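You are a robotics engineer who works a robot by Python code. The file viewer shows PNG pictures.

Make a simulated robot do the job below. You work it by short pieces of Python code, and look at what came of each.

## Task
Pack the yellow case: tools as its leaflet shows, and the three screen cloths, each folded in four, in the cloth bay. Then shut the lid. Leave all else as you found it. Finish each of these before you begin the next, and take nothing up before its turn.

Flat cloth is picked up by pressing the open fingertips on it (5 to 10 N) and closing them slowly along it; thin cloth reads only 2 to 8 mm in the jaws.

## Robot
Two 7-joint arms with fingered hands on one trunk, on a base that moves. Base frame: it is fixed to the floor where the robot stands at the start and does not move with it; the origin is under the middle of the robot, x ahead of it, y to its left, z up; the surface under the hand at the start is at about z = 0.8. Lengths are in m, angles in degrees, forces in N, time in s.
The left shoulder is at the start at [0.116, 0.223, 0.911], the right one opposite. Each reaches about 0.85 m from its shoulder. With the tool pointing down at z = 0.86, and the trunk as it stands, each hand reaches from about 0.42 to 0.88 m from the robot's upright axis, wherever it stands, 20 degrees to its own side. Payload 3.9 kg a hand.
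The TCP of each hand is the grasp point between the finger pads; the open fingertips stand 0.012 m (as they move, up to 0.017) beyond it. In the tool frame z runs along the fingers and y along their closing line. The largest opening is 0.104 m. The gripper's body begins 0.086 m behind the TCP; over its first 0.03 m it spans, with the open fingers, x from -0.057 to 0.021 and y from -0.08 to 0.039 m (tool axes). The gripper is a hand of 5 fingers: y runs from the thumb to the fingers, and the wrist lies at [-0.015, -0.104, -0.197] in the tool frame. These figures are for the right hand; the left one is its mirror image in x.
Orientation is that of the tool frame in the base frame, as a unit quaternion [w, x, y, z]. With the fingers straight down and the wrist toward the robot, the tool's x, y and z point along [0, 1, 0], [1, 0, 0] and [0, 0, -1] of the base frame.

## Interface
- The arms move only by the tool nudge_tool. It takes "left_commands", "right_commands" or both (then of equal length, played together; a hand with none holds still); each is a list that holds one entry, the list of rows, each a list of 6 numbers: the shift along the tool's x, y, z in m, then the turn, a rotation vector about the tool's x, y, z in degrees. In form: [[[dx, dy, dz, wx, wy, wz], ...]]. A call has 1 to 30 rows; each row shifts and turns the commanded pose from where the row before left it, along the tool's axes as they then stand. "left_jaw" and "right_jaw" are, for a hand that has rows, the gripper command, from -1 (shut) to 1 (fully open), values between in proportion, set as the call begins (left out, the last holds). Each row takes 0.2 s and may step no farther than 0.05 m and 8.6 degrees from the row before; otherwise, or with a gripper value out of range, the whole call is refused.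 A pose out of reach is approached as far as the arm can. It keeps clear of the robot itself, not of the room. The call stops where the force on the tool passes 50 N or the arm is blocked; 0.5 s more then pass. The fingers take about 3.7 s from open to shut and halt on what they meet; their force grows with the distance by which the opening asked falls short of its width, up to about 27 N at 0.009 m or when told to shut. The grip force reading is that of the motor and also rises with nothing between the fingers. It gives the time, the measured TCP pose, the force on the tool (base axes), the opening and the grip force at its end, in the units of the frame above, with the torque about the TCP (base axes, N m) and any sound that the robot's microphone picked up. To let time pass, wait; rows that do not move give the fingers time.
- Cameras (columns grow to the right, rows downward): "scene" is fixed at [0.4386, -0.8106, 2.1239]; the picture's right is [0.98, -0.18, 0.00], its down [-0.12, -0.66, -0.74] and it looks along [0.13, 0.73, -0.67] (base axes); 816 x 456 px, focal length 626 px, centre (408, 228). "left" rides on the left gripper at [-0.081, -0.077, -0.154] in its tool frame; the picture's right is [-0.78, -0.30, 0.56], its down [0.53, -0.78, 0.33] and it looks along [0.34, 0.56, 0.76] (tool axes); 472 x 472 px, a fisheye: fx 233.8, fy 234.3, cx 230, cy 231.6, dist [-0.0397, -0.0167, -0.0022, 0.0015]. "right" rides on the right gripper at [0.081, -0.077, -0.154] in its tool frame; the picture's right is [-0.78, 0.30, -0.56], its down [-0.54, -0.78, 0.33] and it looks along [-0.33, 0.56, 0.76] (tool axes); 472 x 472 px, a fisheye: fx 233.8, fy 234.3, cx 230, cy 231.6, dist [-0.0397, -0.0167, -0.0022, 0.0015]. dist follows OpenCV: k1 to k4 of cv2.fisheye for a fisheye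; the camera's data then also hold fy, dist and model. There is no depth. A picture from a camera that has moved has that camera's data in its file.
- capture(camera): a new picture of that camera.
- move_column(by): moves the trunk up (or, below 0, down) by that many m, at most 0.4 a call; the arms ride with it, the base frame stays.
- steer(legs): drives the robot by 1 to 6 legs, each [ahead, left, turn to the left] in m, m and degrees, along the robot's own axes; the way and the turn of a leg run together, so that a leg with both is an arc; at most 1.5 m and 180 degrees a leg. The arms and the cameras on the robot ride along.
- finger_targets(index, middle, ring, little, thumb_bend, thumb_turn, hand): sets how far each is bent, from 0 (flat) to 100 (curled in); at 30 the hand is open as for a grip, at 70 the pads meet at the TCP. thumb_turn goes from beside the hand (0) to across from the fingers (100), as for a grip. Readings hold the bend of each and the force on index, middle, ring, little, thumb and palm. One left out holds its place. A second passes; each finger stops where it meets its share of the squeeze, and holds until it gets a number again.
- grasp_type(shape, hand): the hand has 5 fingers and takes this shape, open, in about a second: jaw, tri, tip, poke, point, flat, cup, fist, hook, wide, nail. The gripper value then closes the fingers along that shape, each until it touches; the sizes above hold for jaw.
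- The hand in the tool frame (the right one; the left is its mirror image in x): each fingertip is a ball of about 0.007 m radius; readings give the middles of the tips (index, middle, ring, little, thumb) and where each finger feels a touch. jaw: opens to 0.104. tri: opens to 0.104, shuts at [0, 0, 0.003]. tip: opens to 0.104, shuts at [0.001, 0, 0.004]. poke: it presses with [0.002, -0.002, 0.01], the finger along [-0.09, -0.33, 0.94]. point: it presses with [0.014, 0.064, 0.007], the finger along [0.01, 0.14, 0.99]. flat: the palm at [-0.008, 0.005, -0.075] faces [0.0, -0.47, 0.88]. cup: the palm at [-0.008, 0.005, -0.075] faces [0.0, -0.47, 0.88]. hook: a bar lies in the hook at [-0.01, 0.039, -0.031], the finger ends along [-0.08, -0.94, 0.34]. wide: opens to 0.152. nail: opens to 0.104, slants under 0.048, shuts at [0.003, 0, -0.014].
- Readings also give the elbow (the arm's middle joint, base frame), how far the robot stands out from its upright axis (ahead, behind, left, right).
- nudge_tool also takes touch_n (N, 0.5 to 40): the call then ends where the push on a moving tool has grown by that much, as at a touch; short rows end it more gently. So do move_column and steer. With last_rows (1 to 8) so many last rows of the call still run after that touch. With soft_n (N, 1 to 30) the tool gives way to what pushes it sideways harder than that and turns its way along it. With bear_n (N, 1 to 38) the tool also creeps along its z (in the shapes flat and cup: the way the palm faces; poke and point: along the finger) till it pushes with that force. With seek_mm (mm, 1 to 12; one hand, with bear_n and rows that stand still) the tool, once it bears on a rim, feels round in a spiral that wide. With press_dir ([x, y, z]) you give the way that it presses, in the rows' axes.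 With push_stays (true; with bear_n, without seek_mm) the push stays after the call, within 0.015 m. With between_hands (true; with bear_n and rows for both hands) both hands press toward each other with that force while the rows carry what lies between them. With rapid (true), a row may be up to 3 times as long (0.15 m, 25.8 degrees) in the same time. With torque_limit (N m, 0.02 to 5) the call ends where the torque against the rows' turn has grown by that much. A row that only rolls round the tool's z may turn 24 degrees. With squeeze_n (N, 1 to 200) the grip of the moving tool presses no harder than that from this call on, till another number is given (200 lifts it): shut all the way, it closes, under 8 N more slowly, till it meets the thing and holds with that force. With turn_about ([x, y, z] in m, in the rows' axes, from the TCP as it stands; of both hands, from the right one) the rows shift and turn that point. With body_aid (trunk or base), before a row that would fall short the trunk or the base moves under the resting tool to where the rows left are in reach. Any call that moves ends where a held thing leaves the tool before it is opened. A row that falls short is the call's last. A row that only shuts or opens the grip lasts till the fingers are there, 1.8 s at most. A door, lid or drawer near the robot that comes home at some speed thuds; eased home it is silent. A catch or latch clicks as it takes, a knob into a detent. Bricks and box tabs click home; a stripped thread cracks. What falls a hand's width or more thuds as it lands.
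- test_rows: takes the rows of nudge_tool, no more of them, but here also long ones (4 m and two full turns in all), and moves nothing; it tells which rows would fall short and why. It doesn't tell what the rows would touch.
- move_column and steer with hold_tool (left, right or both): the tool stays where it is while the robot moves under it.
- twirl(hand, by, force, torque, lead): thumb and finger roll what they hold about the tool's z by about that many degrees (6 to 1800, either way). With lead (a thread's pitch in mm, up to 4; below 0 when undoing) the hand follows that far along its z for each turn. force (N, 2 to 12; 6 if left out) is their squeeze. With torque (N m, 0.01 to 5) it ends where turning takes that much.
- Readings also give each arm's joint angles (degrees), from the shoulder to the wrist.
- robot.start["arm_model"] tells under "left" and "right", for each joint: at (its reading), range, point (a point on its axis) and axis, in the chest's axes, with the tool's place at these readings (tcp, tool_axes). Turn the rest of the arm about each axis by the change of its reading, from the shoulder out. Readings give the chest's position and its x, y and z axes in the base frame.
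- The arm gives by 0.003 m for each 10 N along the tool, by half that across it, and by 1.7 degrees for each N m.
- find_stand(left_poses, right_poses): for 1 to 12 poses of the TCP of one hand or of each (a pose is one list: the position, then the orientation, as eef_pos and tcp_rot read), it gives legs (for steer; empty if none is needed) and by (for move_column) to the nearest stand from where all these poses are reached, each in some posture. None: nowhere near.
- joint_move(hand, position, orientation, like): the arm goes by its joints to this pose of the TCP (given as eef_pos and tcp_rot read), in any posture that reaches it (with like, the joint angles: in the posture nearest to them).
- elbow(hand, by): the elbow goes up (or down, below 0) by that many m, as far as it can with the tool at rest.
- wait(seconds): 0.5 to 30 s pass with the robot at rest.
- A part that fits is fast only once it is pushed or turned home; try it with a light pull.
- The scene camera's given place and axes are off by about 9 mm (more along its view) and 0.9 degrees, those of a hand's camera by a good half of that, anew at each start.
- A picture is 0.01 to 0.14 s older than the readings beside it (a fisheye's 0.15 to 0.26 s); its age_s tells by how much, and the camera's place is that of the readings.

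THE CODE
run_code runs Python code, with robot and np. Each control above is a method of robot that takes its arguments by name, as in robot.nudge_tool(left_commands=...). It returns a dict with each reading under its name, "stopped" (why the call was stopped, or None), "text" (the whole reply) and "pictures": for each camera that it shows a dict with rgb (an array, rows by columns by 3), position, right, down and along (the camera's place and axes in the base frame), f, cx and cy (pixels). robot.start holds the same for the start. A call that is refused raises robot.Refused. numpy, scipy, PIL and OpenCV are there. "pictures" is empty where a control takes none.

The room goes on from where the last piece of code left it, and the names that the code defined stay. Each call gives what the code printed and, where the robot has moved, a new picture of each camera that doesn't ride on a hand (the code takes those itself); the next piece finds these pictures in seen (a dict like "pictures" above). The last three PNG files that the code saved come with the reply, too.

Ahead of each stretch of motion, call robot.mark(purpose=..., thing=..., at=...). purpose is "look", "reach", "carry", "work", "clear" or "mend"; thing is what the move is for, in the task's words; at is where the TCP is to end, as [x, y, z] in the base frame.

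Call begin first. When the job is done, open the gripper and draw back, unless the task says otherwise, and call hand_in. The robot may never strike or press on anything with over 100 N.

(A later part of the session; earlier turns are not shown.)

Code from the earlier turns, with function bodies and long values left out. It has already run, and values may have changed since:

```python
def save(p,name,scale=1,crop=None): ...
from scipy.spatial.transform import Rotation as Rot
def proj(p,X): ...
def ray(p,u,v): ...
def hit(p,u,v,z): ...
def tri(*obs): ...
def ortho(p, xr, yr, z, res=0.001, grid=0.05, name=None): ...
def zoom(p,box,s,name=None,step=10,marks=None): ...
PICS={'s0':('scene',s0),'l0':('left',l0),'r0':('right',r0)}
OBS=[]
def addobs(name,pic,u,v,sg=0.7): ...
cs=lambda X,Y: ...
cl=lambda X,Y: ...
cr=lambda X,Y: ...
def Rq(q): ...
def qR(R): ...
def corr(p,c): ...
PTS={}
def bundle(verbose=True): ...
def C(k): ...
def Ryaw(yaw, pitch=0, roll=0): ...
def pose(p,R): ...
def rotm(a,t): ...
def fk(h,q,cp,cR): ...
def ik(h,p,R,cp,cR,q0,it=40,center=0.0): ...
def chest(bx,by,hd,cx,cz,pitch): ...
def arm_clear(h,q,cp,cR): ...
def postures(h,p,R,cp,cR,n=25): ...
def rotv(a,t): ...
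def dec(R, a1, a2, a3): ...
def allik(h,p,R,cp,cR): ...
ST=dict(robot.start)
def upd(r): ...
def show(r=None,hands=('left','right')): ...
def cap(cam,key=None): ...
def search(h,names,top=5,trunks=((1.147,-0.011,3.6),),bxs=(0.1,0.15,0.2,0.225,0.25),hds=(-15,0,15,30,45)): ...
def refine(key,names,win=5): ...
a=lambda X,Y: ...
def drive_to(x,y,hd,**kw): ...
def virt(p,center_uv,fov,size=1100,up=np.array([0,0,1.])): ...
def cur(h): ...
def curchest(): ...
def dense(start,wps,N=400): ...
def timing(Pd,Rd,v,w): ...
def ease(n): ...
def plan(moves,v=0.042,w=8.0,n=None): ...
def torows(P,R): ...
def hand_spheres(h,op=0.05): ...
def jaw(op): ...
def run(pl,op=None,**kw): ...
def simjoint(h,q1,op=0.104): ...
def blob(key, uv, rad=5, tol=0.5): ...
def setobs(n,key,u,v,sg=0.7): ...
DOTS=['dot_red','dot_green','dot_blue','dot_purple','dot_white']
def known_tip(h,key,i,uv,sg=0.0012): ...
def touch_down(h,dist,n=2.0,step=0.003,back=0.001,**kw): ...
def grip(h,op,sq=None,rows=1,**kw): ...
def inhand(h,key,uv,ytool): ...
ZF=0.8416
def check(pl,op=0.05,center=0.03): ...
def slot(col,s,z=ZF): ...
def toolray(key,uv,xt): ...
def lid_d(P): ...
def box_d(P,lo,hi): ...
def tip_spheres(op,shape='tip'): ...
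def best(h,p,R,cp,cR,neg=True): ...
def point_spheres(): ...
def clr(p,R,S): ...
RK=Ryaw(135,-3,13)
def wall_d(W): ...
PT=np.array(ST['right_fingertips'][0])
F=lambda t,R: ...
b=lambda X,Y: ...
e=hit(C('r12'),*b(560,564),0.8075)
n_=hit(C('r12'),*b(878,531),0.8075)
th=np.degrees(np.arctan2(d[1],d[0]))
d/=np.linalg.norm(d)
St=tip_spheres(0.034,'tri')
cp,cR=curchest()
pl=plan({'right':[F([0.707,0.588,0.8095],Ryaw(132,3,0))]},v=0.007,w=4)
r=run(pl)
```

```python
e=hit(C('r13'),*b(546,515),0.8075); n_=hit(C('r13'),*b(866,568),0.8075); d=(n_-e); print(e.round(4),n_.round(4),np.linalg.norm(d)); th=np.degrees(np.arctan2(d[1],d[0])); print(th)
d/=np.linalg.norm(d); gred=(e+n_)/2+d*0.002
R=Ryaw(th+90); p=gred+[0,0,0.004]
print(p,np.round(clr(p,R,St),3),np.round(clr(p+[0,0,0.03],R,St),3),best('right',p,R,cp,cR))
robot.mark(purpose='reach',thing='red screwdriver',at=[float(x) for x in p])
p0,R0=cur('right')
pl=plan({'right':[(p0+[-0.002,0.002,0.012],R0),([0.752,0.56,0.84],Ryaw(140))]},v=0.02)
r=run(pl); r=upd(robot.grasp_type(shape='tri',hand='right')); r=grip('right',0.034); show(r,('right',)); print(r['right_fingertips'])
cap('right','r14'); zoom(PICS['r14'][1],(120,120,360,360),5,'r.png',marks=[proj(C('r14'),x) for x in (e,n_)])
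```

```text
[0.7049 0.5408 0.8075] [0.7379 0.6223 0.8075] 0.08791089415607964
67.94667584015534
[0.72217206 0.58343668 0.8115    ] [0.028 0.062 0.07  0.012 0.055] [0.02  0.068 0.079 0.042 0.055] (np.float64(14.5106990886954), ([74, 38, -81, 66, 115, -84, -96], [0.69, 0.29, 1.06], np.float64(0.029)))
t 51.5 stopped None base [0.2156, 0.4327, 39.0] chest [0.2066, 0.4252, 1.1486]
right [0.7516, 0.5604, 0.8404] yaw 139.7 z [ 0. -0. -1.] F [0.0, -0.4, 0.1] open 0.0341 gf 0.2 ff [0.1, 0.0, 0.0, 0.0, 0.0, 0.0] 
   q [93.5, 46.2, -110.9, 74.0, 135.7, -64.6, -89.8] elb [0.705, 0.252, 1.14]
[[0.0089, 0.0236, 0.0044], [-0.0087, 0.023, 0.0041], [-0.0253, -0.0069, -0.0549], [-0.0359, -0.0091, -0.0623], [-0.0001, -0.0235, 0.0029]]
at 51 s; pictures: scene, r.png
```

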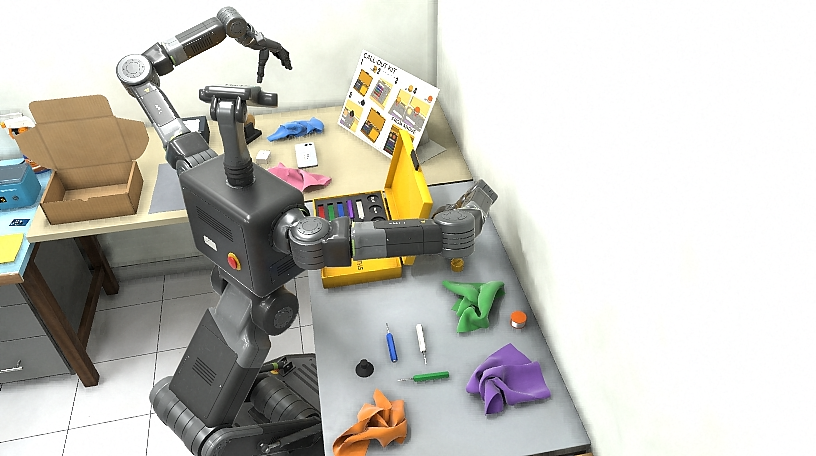

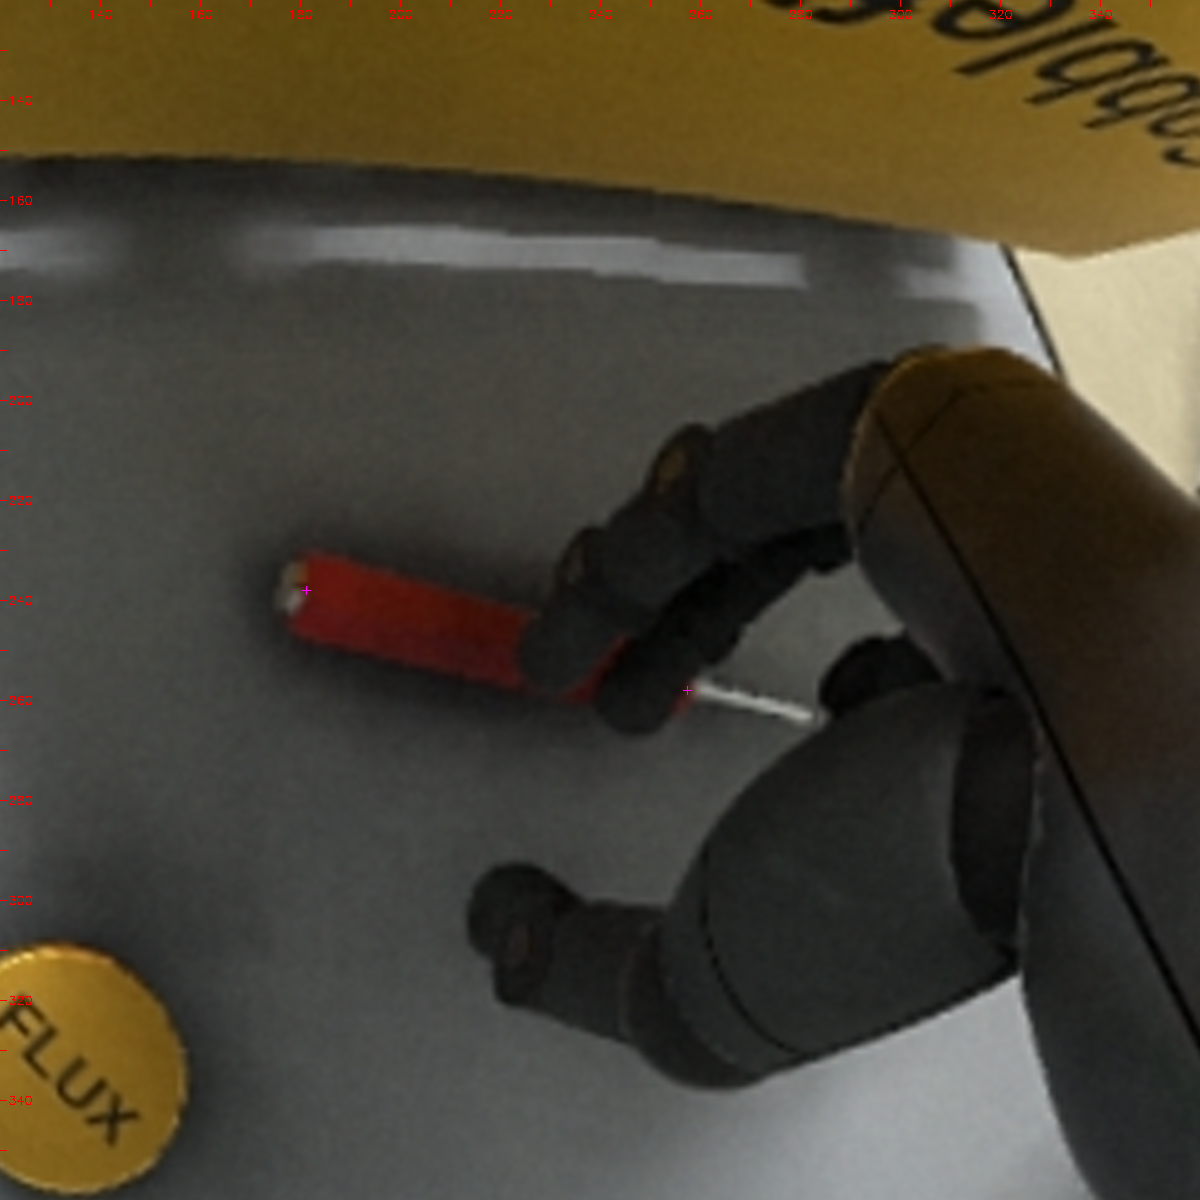

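```python
R=Ryaw(th+90,-2); g=gred+R@np.array([0,0.001,0])
pl=plan({'right':[([g[0]+0.002,g[1]-0.001,0.828],Ryaw(th+88,-2)),([g[0],g[1],0.8115],R)]},v=0.016)
r=run(pl); show(r,('right',))
r=grip('right',0,8); show(r,('right',)); print(r['right_fingertips'],r['right_touch'])
cap('right','r15'); zoom(PICS['r15'][1],(120,170,340,360),5,'r.png')
```

```text
t 53.0 stopped None base [0.2156, 0.4327, 39.0] chest [0.2063, 0.4253, 1.1484]
right [0.7213, 0.5841, 0.8128] yaw 158.1 z [-0.04  0.01 -1.  ] F [0.2, -0.5, 2.4] open 0.0346 gf 0.1 ff [0.1, 0.0, 0.0, 0.0, 2.1, 0.0] 
   q [88.7, 37.1, -109.3, 65.9, 136.9, -73.8, -104.9] elb [0.703, 0.303, 1.117]
t 55.0 stopped None base [0.2156, 0.4327, 39.0] chest [0.2063, 0.4254, 1.1483]
right [0.7214, 0.5842, 0.8132] yaw 158.1 z [-0.04  0.01 -1.  ] F [0.4, -0.6, 3.0] open 0.0101 gf 7.9 ff [5.1, 2.4, 0.0, 0.0, 7.6, 0.0] 
   q [88.7, 37.2, -109.3, 65.9, 136.9, -73.8, -104.9] elb [0.703, 0.303, 1.117]
[[0.0094, 0.0099, 0.005], [-0.009, 0.0108, 0.0043], [-0.0233, -0.0067, -0.0597], [-0.0354, -0.0071, -0.0654], [0.0, -0.0162, 0.0033]] [[0.0089, 0.0048, 0.006], [-0.0101, 0.006, 0.0059], None, None, [-0.0005, -0.0106, 0.0049]]
at 55 s; pictures: scene, r.png
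```

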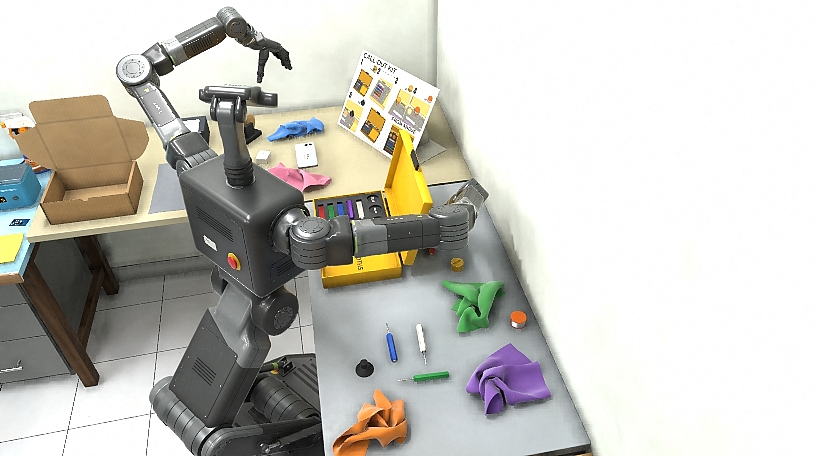

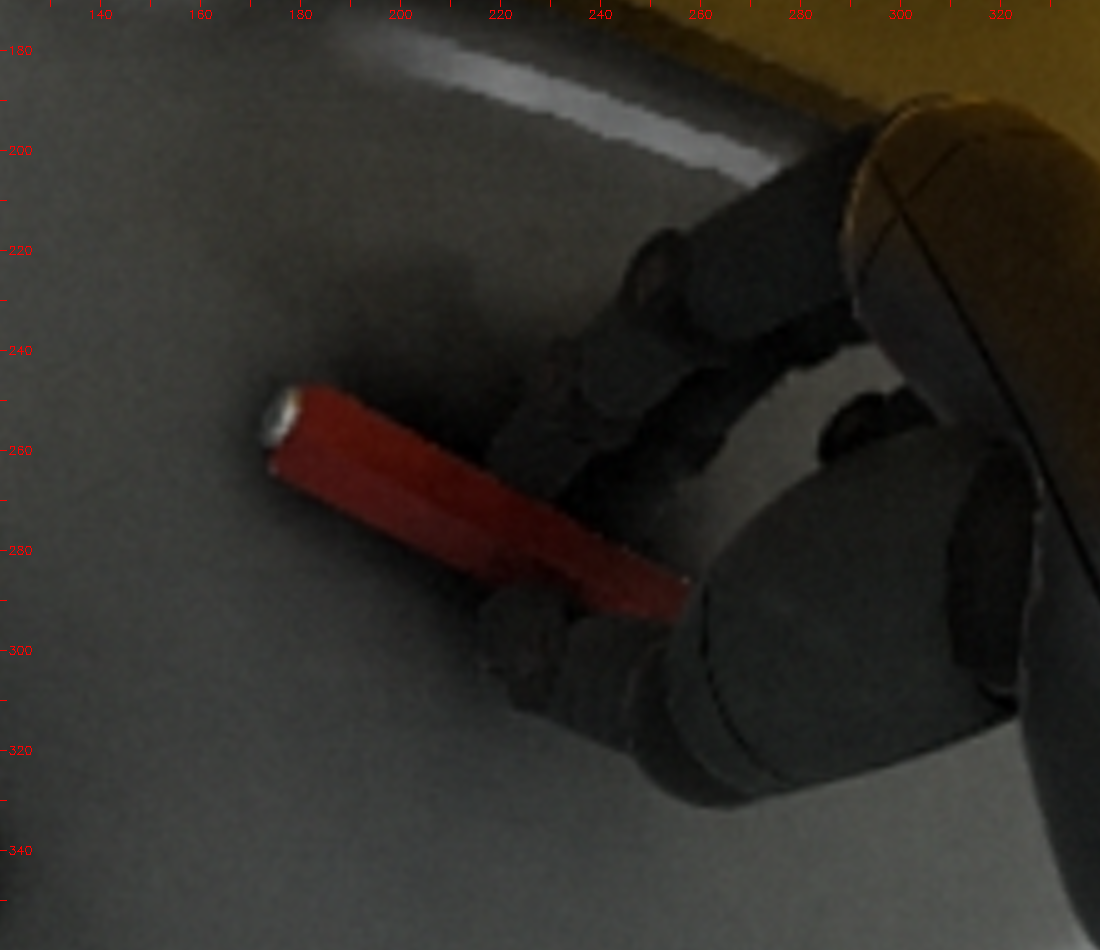

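```python
robot.mark(purpose='carry',thing='red screwdriver',at=[0.397,0.755,0.855])
wp=[([0.728,0.578,0.84],Ryaw(156,-1)),([0.765,0.49,0.885],Ryaw(128)),([0.725,0.35,0.915],Ryaw(85))]
pl=plan({'right':wp}); ok=check(pl,0.015)
St=np.r_[tip_spheres(0.015,'tri'),[[-0.085,0,0.005,0.003]]]
c=np.array([clr(p,R,St) for p,R in zip(*pl['right'])]); print(c.min(0).round(3))
if ok and c[:,[0,1,2,4]].min()>0.015:
    r=run(pl); show(r,('right',))
    p,R=cur('right'); c=np.array([clr(p+t*np.array([-0.2156,0.047,0]),R,St) for t in np.linspace(0,1,15)]); print(c.min(0).round(3))
    if c[:,:3].min()>0.02 and ST['right_opening']>0.007:
        r=drive_to(0.0,0.48,39); show(r)
        cap('right','r16'); zoom(PICS['r16'][1],(0,0,472,472),2.5,'r.png',marks=[proj(C('r16'),PTS[n]) for n in DOTS])
```

```text
right rows 11 ok True jmargin 26 arm-lid 0.028 hand-lid 0.029 (row 1) zmin 0.801 wall 0.057 elbz 1.11 q [93.0, 100.0, -96.0, 118.0, 107.0, -53.0, -35.0] elb [ 0.56 -0.    1.14]
test: every row is in reach
[0.027 0.067 0.063 0.005 0.036]
t 57.9 stopped None base [0.2156, 0.4327, 39.0] chest [0.2061, 0.4237, 1.1482]
right [0.7243, 0.3486, 0.9123] yaw 85.0 z [ 0.  0. -1.] F [0.0, -0.1, -0.1] open 0.0099 gf 5.2 ff [2.9, 1.5, 0.1, 0.0, 4.4, 0.1] 
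   q [110.1, 100.5, -111.5, 118.7, 104.7, -54.7, -34.2] elb [0.552, -0.002, 1.127]
[0.045 0.076 0.121 0.104 0.124]
t 60.2 stopped None base [0.0031, 0.475, 39.1] chest [-0.0051, 0.4667, 1.1482]
left [0.0874, 1.0975, 1.1855] yaw 39.1 z [ 0.  0. -1.] F [0.3, 0.0, 0.1] open 0.1037 gf 0.0 ff [0.0, 0.1, 0.1, 0.1, 0.0, 0.1] 
   q [-3.8, 118.3, 25.0, 93.9, 109.9, -67.1, 16.4] elb [-0.265, 0.91, 1.306]
right [0.5135, 0.3936, 0.9126] yaw 85.4 z [ 0.  0. -1.] F [0.1, 0.1, -0.1] open 0.0083 gf 4.9 ff [2.7, 1.2, 0.0, 0.0, 3.9, 0.1] 
   q [110.1, 100.6, -111.4, 118.7, 104.8, -54.8, -34.3] elb [0.343, 0.043, 1.127]
at 60 s; pictures: scene, r.png
```

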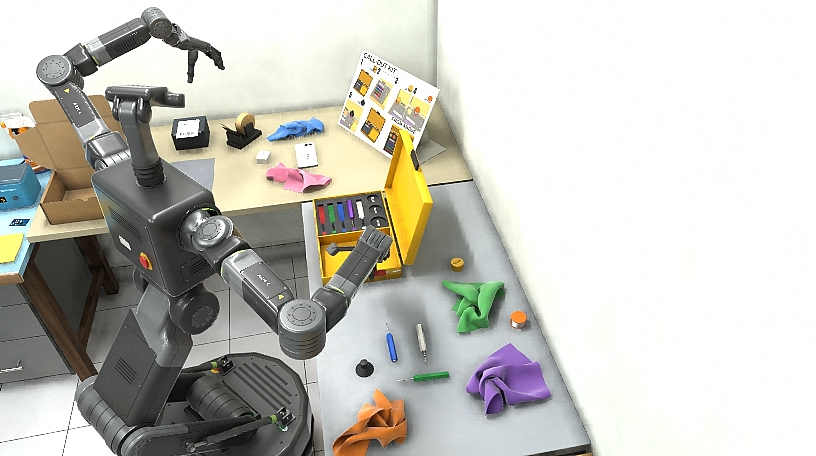

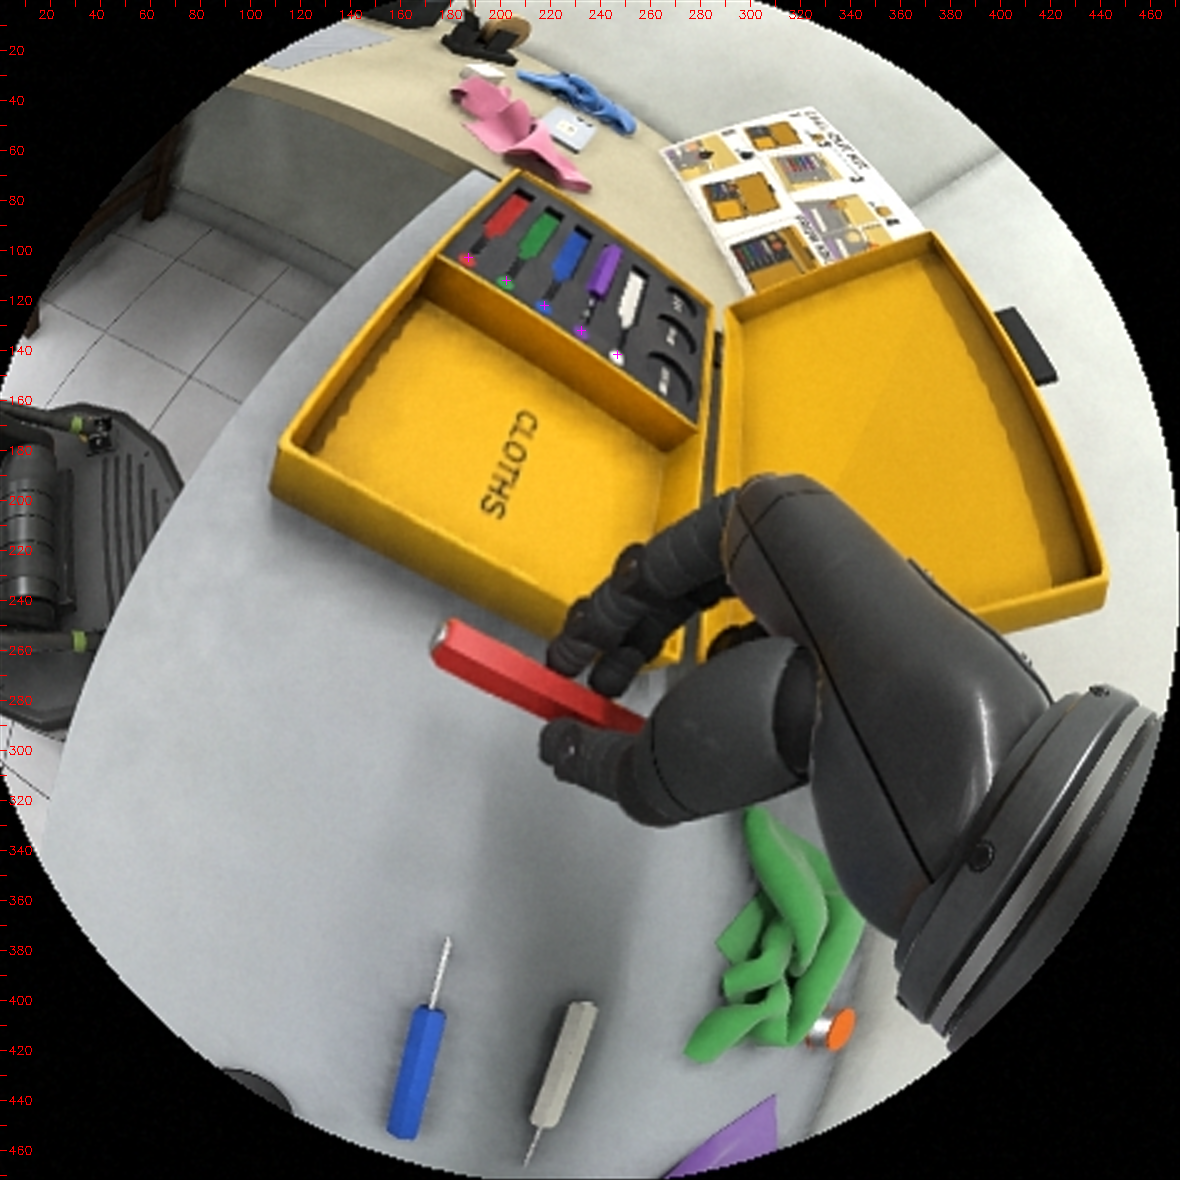

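```python
def pinch_y(h):
    t=np.array(ST[h+'_fingertips']); return ((t[0,1]+t[1,1])/2+t[4,1])/2
print(ST['right_fingertips'],ST['right_touch'],pinch_y('right'))
zoom(PICS['r16'][1],(160,230,270,310),9,'a.png')
bt=inhand('right','r16',(178.3,256.5),pinch_y('right')); print('butt',bt.round(4))
RP=Ryaw(1.2,8)
hc=np.array([bt[0]-0.044,pinch_y('right'),0.0085])
tgt=slot('red',0.1405-0.044,0.8575)-RP@hc; print(tgt)
wp=[([0.46,0.56,0.92],Ryaw(48,3)),([0.405,0.72,0.905],Ryaw(8,8)),(tgt,RP)]
pl=plan({'right':wp}); ok=check(pl,0.015)
if ok:
    r=run(pl); show(r,('right',)); print(ST['right_fingertips'],ST['right_touch'])
    cap('right','r17'); zoom(PICS['r17'][1],(120,170,320,330),6,'r.png',marks=[proj(C('r17'),slot('red',s,z)) for s in (0.1405,0.12) for z in (ZF,0.8575)]+[proj(C('r17'),slot(c,0.1425,ZF)) for c in ('green','blue')])
```

```text
[[0.0095, 0.0107, 0.0041], [-0.009, 0.0112, 0.0041], [-0.0259, -0.0063, -0.0623], [-0.0365, -0.0058, -0.0673], [0.0, -0.0175, 0.004]] [[0.0082, 0.0048, 0.0076], [-0.0093, 0.0057, 0.0056], None, None, [0.0005, -0.0106, 0.0072]] -0.003275000000000001
butt [ 0.0452 -0.0033  0.0109]
[0.3997771  0.75150488 0.86546149]
right rows 13 ok True jmargin 11 arm-lid 0.133 hand-lid 0.073 (row 1) zmin 0.851 wall 0.377 elbz 1.12 q [90.0, 15.0, -98.0, 96.0, 60.0, -96.0, 120.0] elb [0.46 0.47 1.12]
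test: every row is in reach
t 63.3 stopped None base [0.0031, 0.475, 39.1] chest [-0.0054, 0.4696, 1.1479]
right [0.4001, 0.7528, 0.8638] yaw 1.2 z [-0.14 -0.   -0.99] F [-0.1, -0.4, 0.1] open 0.0083 gf 5.2 ff [2.6, 1.4, 0.0, 0.1, 3.9, 0.0] 
   q [94.5, 14.9, -104.0, 96.5, 64.4, -91.3, 122.3] elb [0.458, 0.472, 1.147]
[[0.0095, 0.0107, 0.0041], [-0.009, 0.0112, 0.0041], [-0.0259, -0.0063, -0.0623], [-0.0365, -0.0058, -0.0673], [-0.0004, -0.0167, 0.0039]] [[0.0077, 0.0057, 0.0071], [-0.0092, 0.0057, 0.0056], None, None, [0.0, -0.0118, 0.007]]
at 63 s; pictures: scene, a.png, r.png
```

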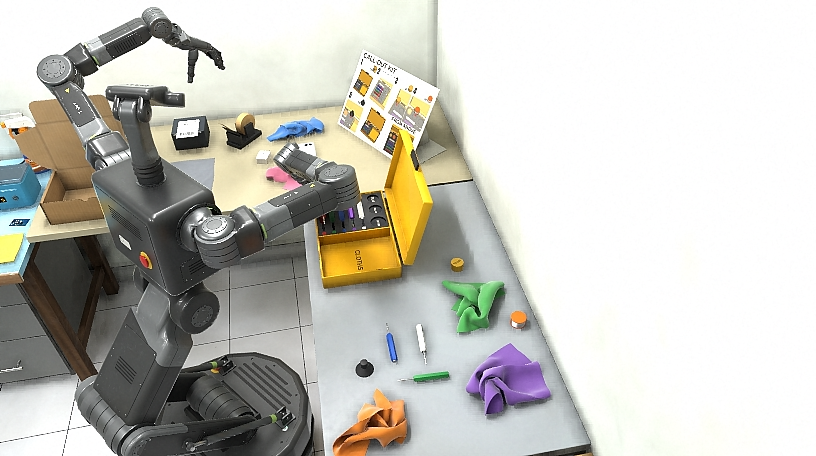

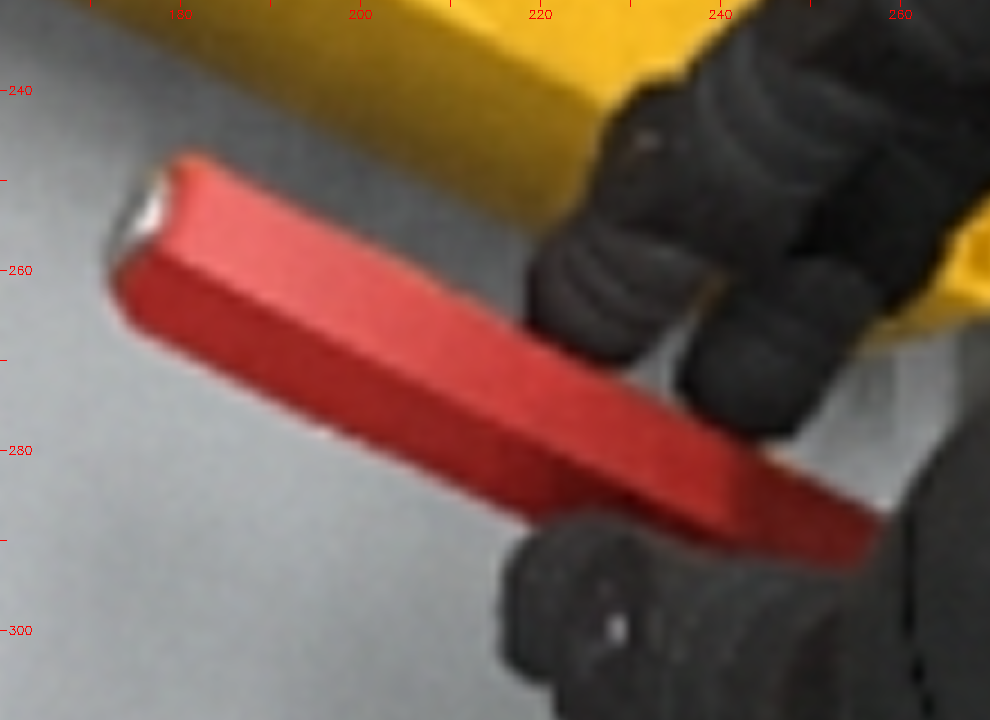

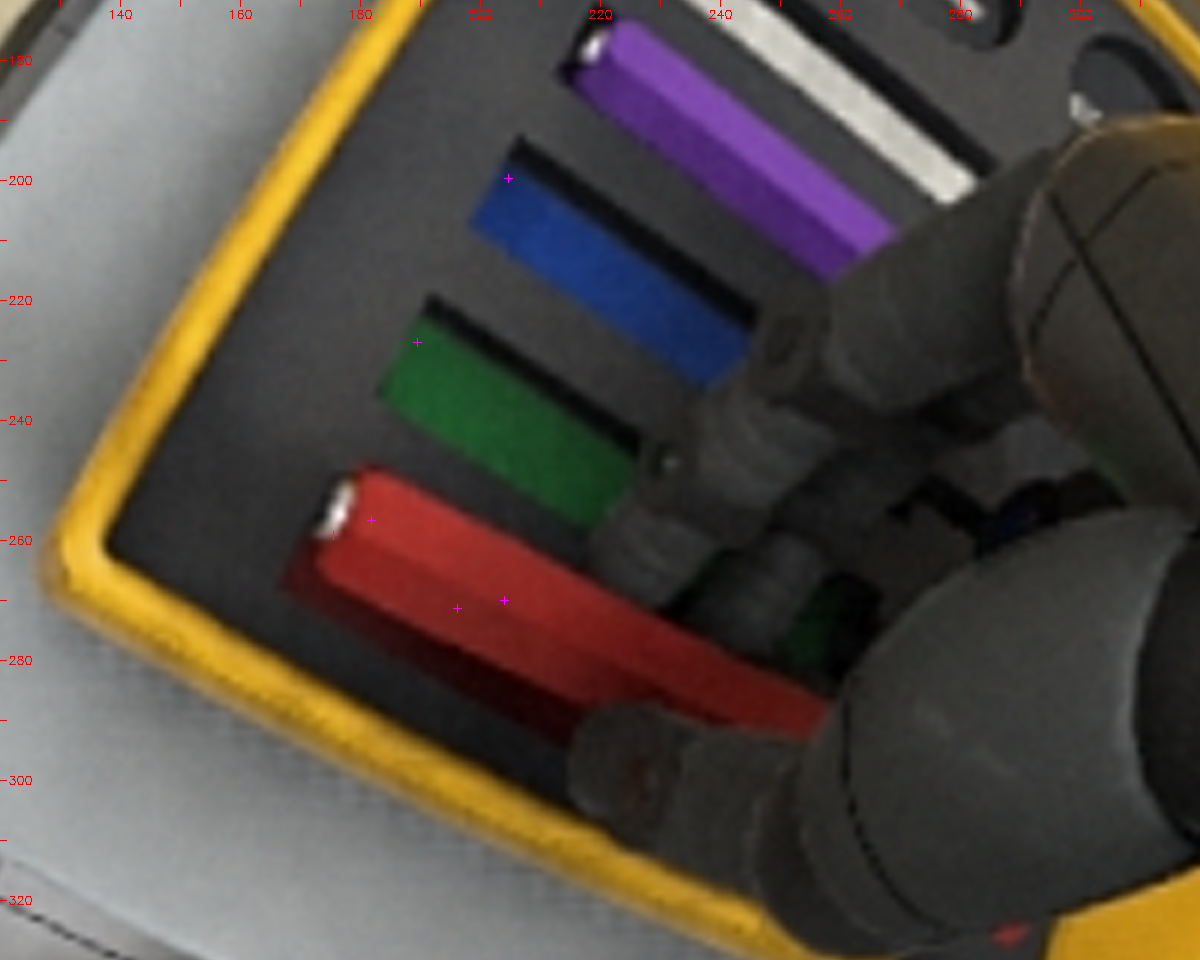

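```python
b=lambda X,Y:(120+X/6,170+Y/6)
for n,uv in {'g1':(430,293),'g2':(377,392),'b1':(520,135),'b2':(470,223),'r2':(281,588)}.items(): print(n,hit(C('r17'),*b(*uv),ZF).round(4))
p,R=cur('right'); 
for uv in ((343,520),(337,508)):
    bt=inhand('right','r17',b(*uv),pinch_y('right')); print(bt.round(4),(p+R@bt).round(4))
print(slot('red',0.1425), 'handle mid',p+R@np.array([0,pinch_y('right'),0.009]),slot('red',0.097))
```

```text
g1 [0.4325 0.8013 0.8416]
g2 [0.4153 0.8009 0.8416]
b1 [0.4635 0.8017 0.8416]
b2 [0.4457 0.8014 0.8416]
r2 [0.3842 0.7995 0.8416]
[ 0.0457 -0.0029  0.0136] [0.3944 0.7984 0.8507]
[ 0.0476 -0.0029  0.0113] [0.3947 0.8003 0.853 ]
[0.39436322 0.79861477 0.8416    ] handle mid [0.39600948 0.75270112 0.85528393] [0.3953161  0.75312475 0.8416    ]
at 63 s; pictures: none, as the robot has not moved
```

```python
def touch_move(h,delta,n=1.5,step=0.002,extra=0.0,back=0.0005,R1=None):
    p,R=cur(h); delta=np.array(delta,float); k=max(1,int(np.ceil(np.linalg.norm(delta)/step)))
    w=[0,0,0] if R1 is None else list(map(float,np.degrees(Rot.from_matrix(R.T@R1).as_rotvec())/k))
    rows=[list(map(float,R.T@delta/k))+w]*k; Re=R if R1 is None else R1; dn=Re.T@np.array([0,0,-1.])
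    rows+=[list(map(float,dn*step))+[0,0,0]]*int(np.ceil(extra/step))
    kw={}
    if back: rows+=[list(map(float,-dn*back))+[0,0,0]]; kw['last_rows']=1
    return upd(robot.nudge_tool(**{h+'_commands':[rows]},touch_n=n,**kw))
r=touch_move('right',[-0.0012,-0.0015,-0.004],extra=0.010); show(r,('right',))
robot.mark(purpose='clear',thing='red screwdriver',at=[0.41,0.74,0.90])
r=grip('right',0.026); show(r,('right',))
p,R=cur('right'); pl=plan({'right':[(p+[0.002,0,0.02],R),([0.415,0.735,0.905],Ryaw(1.2,5))]},v=0.03); r=run(pl,op=0.034); show(r,('right',))
cap('right','r18'); zoom(PICS['r18'][1],(100,150,320,350),5.5,'r.png')
```

```text
t 66.1 stopped None base [0.0031, 0.475, 39.1] chest [-0.0054, 0.4696, 1.1479]
right [0.3992, 0.7517, 0.8546] yaw 1.3 z [-0.14 -0.   -0.99] F [0.2, -0.2, 0.1] open 0.0091 gf 5.2 ff [2.6, 1.2, 0.1, 0.1, 3.9, 0.0] 
   q [93.5, 14.9, -104.4, 96.6, 63.3, -90.8, 122.7] elb [0.458, 0.471, 1.141]
t 67.7 stopped None base [0.0031, 0.475, 39.1] chest [-0.0054, 0.4696, 1.1479]
right [0.3991, 0.7517, 0.8546] yaw 1.3 z [-0.14 -0.   -0.99] F [0.1, -0.1, 0.2] open 0.0268 gf 0.0 ff [0.0, 0.1, 0.1, 0.1, 0.0, 0.0] 
   q [93.5, 14.9, -104.4, 96.6, 63.3, -90.8, 122.7] elb [0.458, 0.472, 1.141]
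t 68.7 stopped None base [0.0031, 0.475, 39.1] chest [-0.0053, 0.4694, 1.1479]
right [0.4151, 0.7346, 0.905] yaw 1.3 z [-0.09 -0.   -1.  ] F [-0.1, 0.1, 0.1] open 0.0328 gf 0.1 ff [0.0, 0.0, 0.0, 0.0, 0.1, 0.1] 
   q [98.3, 18.7, -101.9, 101.5, 65.2, -95.6, 121.3] elb [0.466, 0.452, 1.169]
at 69 s; pictures: scene, r.png
```

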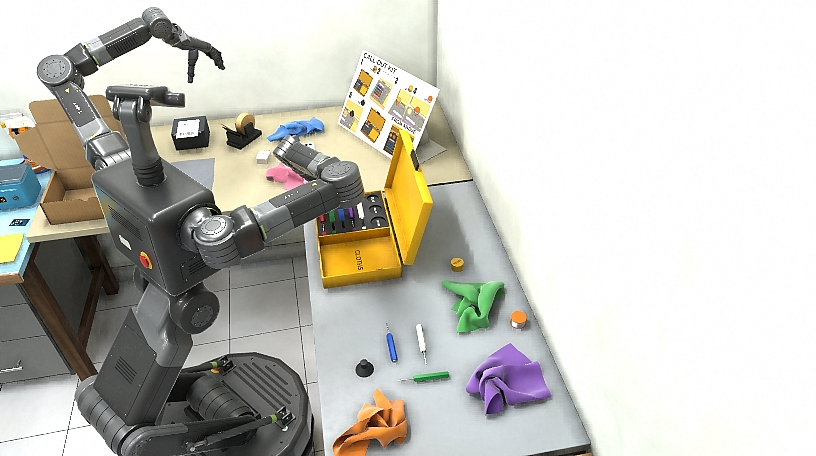

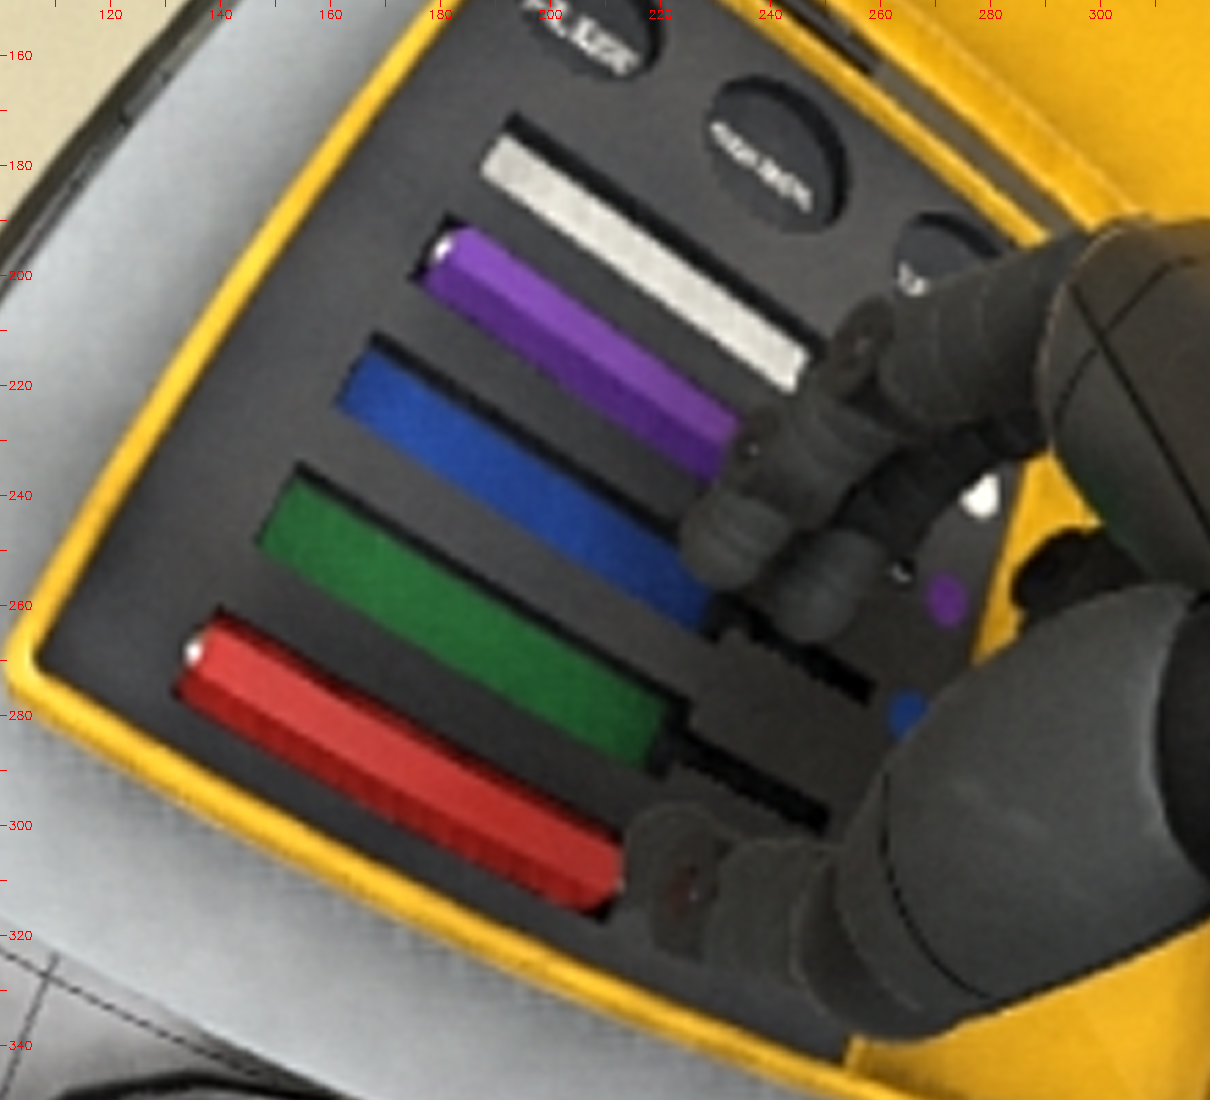

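```python
b=lambda X,Y:(X/2.5,Y/2.5)
for n,uv in {'blue_tip':(448,937),'blue_neck':(430,1011),'blue_end':(402,1135),'white_end':(583,1006),'white_neck':(543,1123),'white_tip':(526,1165),'case_frt':(279,440),'div_ft':(433,255),'lid_tr':(1107,578),'lid_tl':(931,230)}.items(): setobs(n,'r16',*b(*uv),0.8)
for n in ('dot_red','dot_green','dot_blue','dot_white'): setobs(n,'r16',*blob('r16',proj(C('r16'),PTS[n]),4),0.4)
for n,uv in {'dot_white':(100+980/5.5,150+495/5.5),'dot_purple':(100+946/5.5,150+600/5.5)}.items(): setobs(n,'r18',*uv,0.5)
OBS[:]=[o for o in OBS if not (o[0]=='flux_top' and o[1]=='r5')]
bundle(False)
for n in PTS:
    if n.startswith(('white','blue','green','dot','flux','solder','cup')): print(n,PTS[n].round(4))
def gpose(col):
    e,n_=PTS[col+'_end'],PTS[col+'_neck']; d=n_-e; d[2]=0; d/=np.linalg.norm(d); th=np.degrees(np.arctan2(d[1],d[0]))
    return (e+n_)/2+d*0.002,th+90
g,ps=gpose('white'); R=Ryaw(ps,1); g=g+R@np.array([0,0.001,0])
robot.mark(purpose='reach',thing='white screwdriver',at=[float(g[0]),float(g[1]),0.812])
pl=plan({'right':[([0.50,0.50,0.92],Ryaw(0,3)),([g[0]-0.008,g[1]+0.02,0.875],R),([g[0],g[1],0.826],R)]}); ok=check(pl,0.034)
if ok:
    r=run(pl); show(r,('right',))
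    cap('right','r19'); zoom(PICS['r19'][1],(120,170,340,360),5,'r.png',marks=[proj(C('r19'),PTS[n]) for n in ('white_end','white_neck')])
```

```text
zt 0.8003 +- 0.0006 rms 0.61
scene [ 0.56 -1.09  0.31] [-3.4  0.8 12.5]
left [-0.01  0.39 -0.01] [ 2.4 -4.3 -7.6]
right [-0.36  0.02  0.34] [-3.1 -2.7  3.8]
blue_end [0.5414 0.168  0.8085]
blue_neck [0.539  0.2551 0.8087]
blue_tip [0.539  0.2959 0.8063]
cup_base [0.4631 0.1601 0.8022]
dot_blue [0.4588 0.6572 0.8407]
dot_purple [0.4898 0.658  0.8407]
dot_red [0.3971 0.656  0.8407]
flux_top [0.7727 0.4736 0.8246]
green_end [0.6682 0.1045 0.8088]
green_neck [0.5804 0.1064 0.8081]
green_tip [0.5423 0.1086 0.8071]
solder_top [0.8871 0.2392 0.8262]
white_end [0.6219 0.2713 0.8099]
white_neck [0.6197 0.1845 0.809 ]
white_tip [0.6179 0.1468 0.8076]
dot_green [0.4279 0.6568 0.8406]
dot_white [0.5206 0.6585 0.8406]
right rows 16 ok True jmargin 10 arm-lid 0.140 hand-lid 0.064 (row 9) zmin 0.814 wall 0.276 elbz 1.14 q [89.0, 106.0, -110.0, 112.0, 46.0, -48.0, 68.0] elb [0.31 0.02 1.14]
test: every row is in reach
t 72.8 stopped None base [0.0031, 0.475, 39.1] chest [-0.0054, 0.4664, 1.1476]
right [0.6199, 0.2244, 0.8268] yaw -1.7 z [-0.01  0.   -1.  ] F [0.1, -0.1, 0.2] open 0.0328 gf 0.0 ff [0.1, 0.0, 0.1, 0.0, 0.0, 0.1] 
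   q [103.2, 108.1, -119.7, 112.0, 45.3, -50.9, 64.0] elb [0.303, 0.022, 1.122]
at 73 s; pictures: scene, r.png
```

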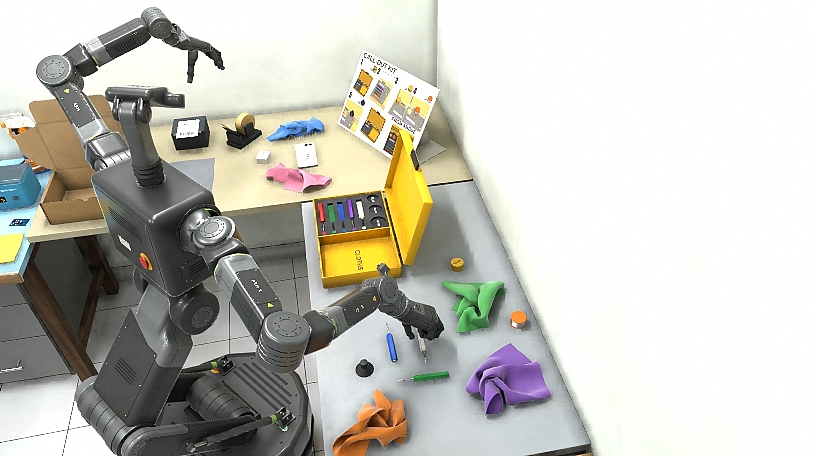

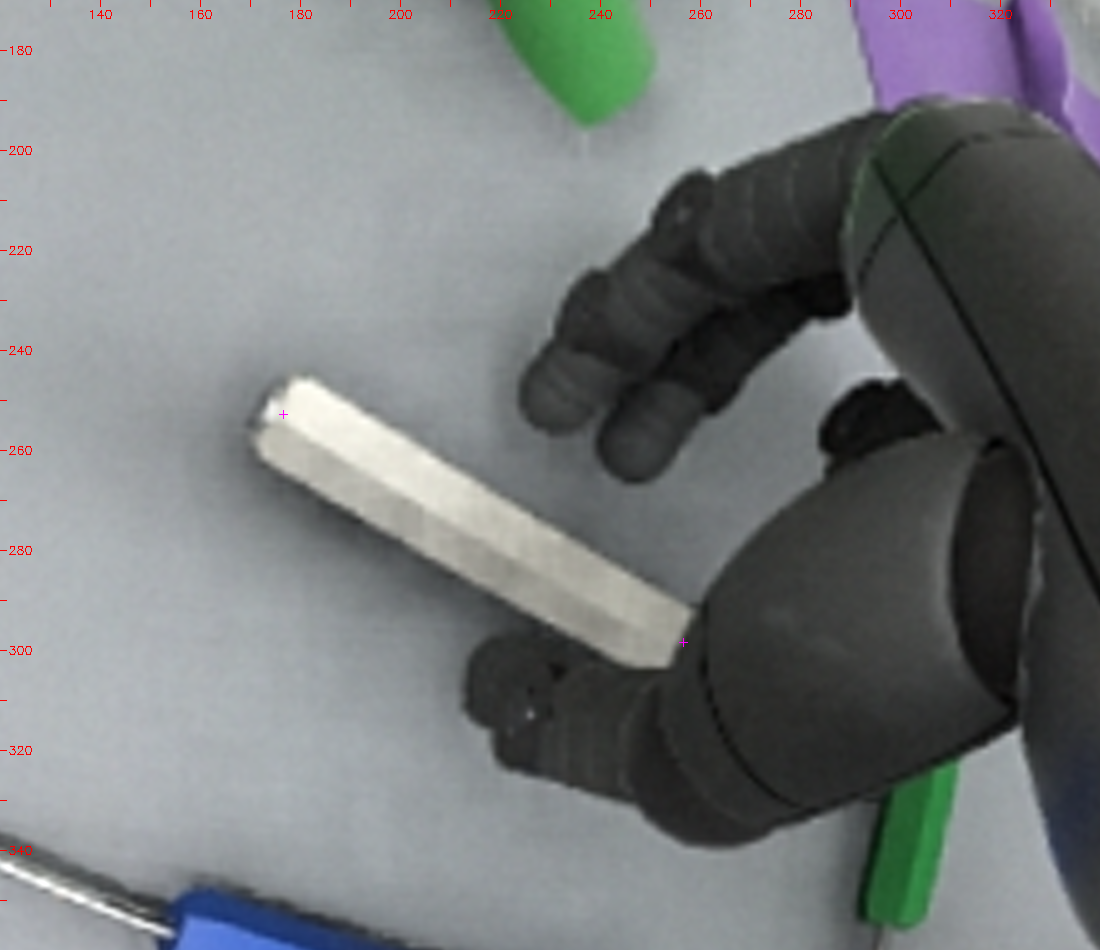

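```python
def down_grip(h,g,R,z=0.8112,sq=8):
    r=run(plan({h:[([g[0],g[1],z],R)]},v=0.009)); show(r,(h,))
    r=grip(h,0,sq); show(r,(h,)); print(r[h+'_fingertips'],r[h+'_touch']); return r
CORR=np.array([-0.0012,-0.0008,0])
def slot_hover(col,buttx,RP,z=0.857):
    return slot(col,0.1405-0.044,z)+CORR-RP@np.array([buttx-0.044,pinch_y('right'),0.008])
down_grip('right',g,R)
cap('right','r20'); zoom(PICS['r20'][1],(160,230,270,310),9,'a.png')
if ST['right_opening']>0.008:
    robot.mark(purpose='carry',thing='white screwdriver',at=[0.521,0.754,0.855])
    RP=Ryaw(1.2,5); tgt=slot_hover('white',0.046,RP)
    pl=plan({'right':[([g[0]-0.003,g[1]+0.01,0.85],R),([0.535,0.45,0.905],Ryaw(0,3)),(tgt+[-0.002,-0.03,0.035],RP),(tgt,RP)]}); ok=check(pl,0.015)
    if ok:
        r=run(pl); show(r,('right',)); print(ST['right_fingertips'],ST['right_touch'])
        cap('right','r21'); zoom(PICS['r21'][1],(120,190,300,340),6,'r.png',marks=[proj(C('r21'),slot('white',0.1405,z)+CORR) for z in (ZF,0.857)])
```

```text
t 73.7 stopped None base [0.0031, 0.475, 39.1] chest [-0.0057, 0.4665, 1.1476]
right [0.6217, 0.2264, 0.8122] yaw -1.8 z [-0.01 -0.   -1.  ] F [-0.2, -0.7, 3.7] open 0.033 gf 0.0 ff [3.6, 0.0, 0.0, 0.1, 0.0, 0.0] 
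   q [102.6, 106.2, -122.4, 110.7, 42.7, -49.0, 67.4] elb [0.312, 0.026, 1.123]
t 75.5 stopped None base [0.0031, 0.475, 39.1] chest [-0.0056, 0.4667, 1.1476]
right [0.6212, 0.2267, 0.8121] yaw -1.3 z [-0.02  0.   -1.  ] F [0.4, 0.2, 2.8] open 0.0135 gf 8.2 ff [4.9, 3.2, 0.1, 0.1, 6.5, 0.1] 
   q [102.4, 106.3, -122.1, 110.5, 43.7, -48.6, 66.3] elb [0.312, 0.026, 1.124]
[[0.0087, 0.0136, 0.0038], [-0.0084, 0.0132, 0.0038], [-0.0242, -0.0066, -0.0611], [-0.0361, -0.0069, -0.0674], [-0.0001, -0.0136, 0.0027]] [[0.0082, 0.0103, 0.0069], [-0.0089, 0.0074, 0.0037], None, None, [-0.0004, -0.0083, 0.0043]]
right rows 16 ok True jmargin 12 arm-lid 0.121 hand-lid 0.052 (row 16) zmin 0.800 wall 0.282 elbz 1.12 q [89.0, 21.0, -96.0, 83.0, 55.0, -89.0, 103.0] elb [0.47 0.44 1.12]
test: every row is in reach
t 80.0 stopped None base [0.0031, 0.475, 39.1] chest [-0.0051, 0.4694, 1.1484]
right [0.5207, 0.7519, 0.8625] yaw 1.0 z [-0.09 -0.01 -1.  ] F [-0.2, -0.2, -0.3] open 0.0135 gf 7.5 ff [3.5, 3.0, 0.1, 0.0, 5.7, 0.0] 
   q [95.0, 20.1, -106.5, 82.7, 61.8, -82.1, 106.6] elb [0.47, 0.444, 1.149]
[[0.0087, 0.0136, 0.0038], [-0.0084, 0.0132, 0.0038], [-0.0245, -0.0037, -0.0658], [-0.0368, -0.0062, -0.071], [-0.0001, -0.0136, 0.0027]] [[0.0093, 0.0077, 0.0036], [-0.0097, 0.0082, 0.0042], None, None, [0.0001, -0.0092, 0.0048]]
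at 80 s; pictures: scene, a.png, r.png
```

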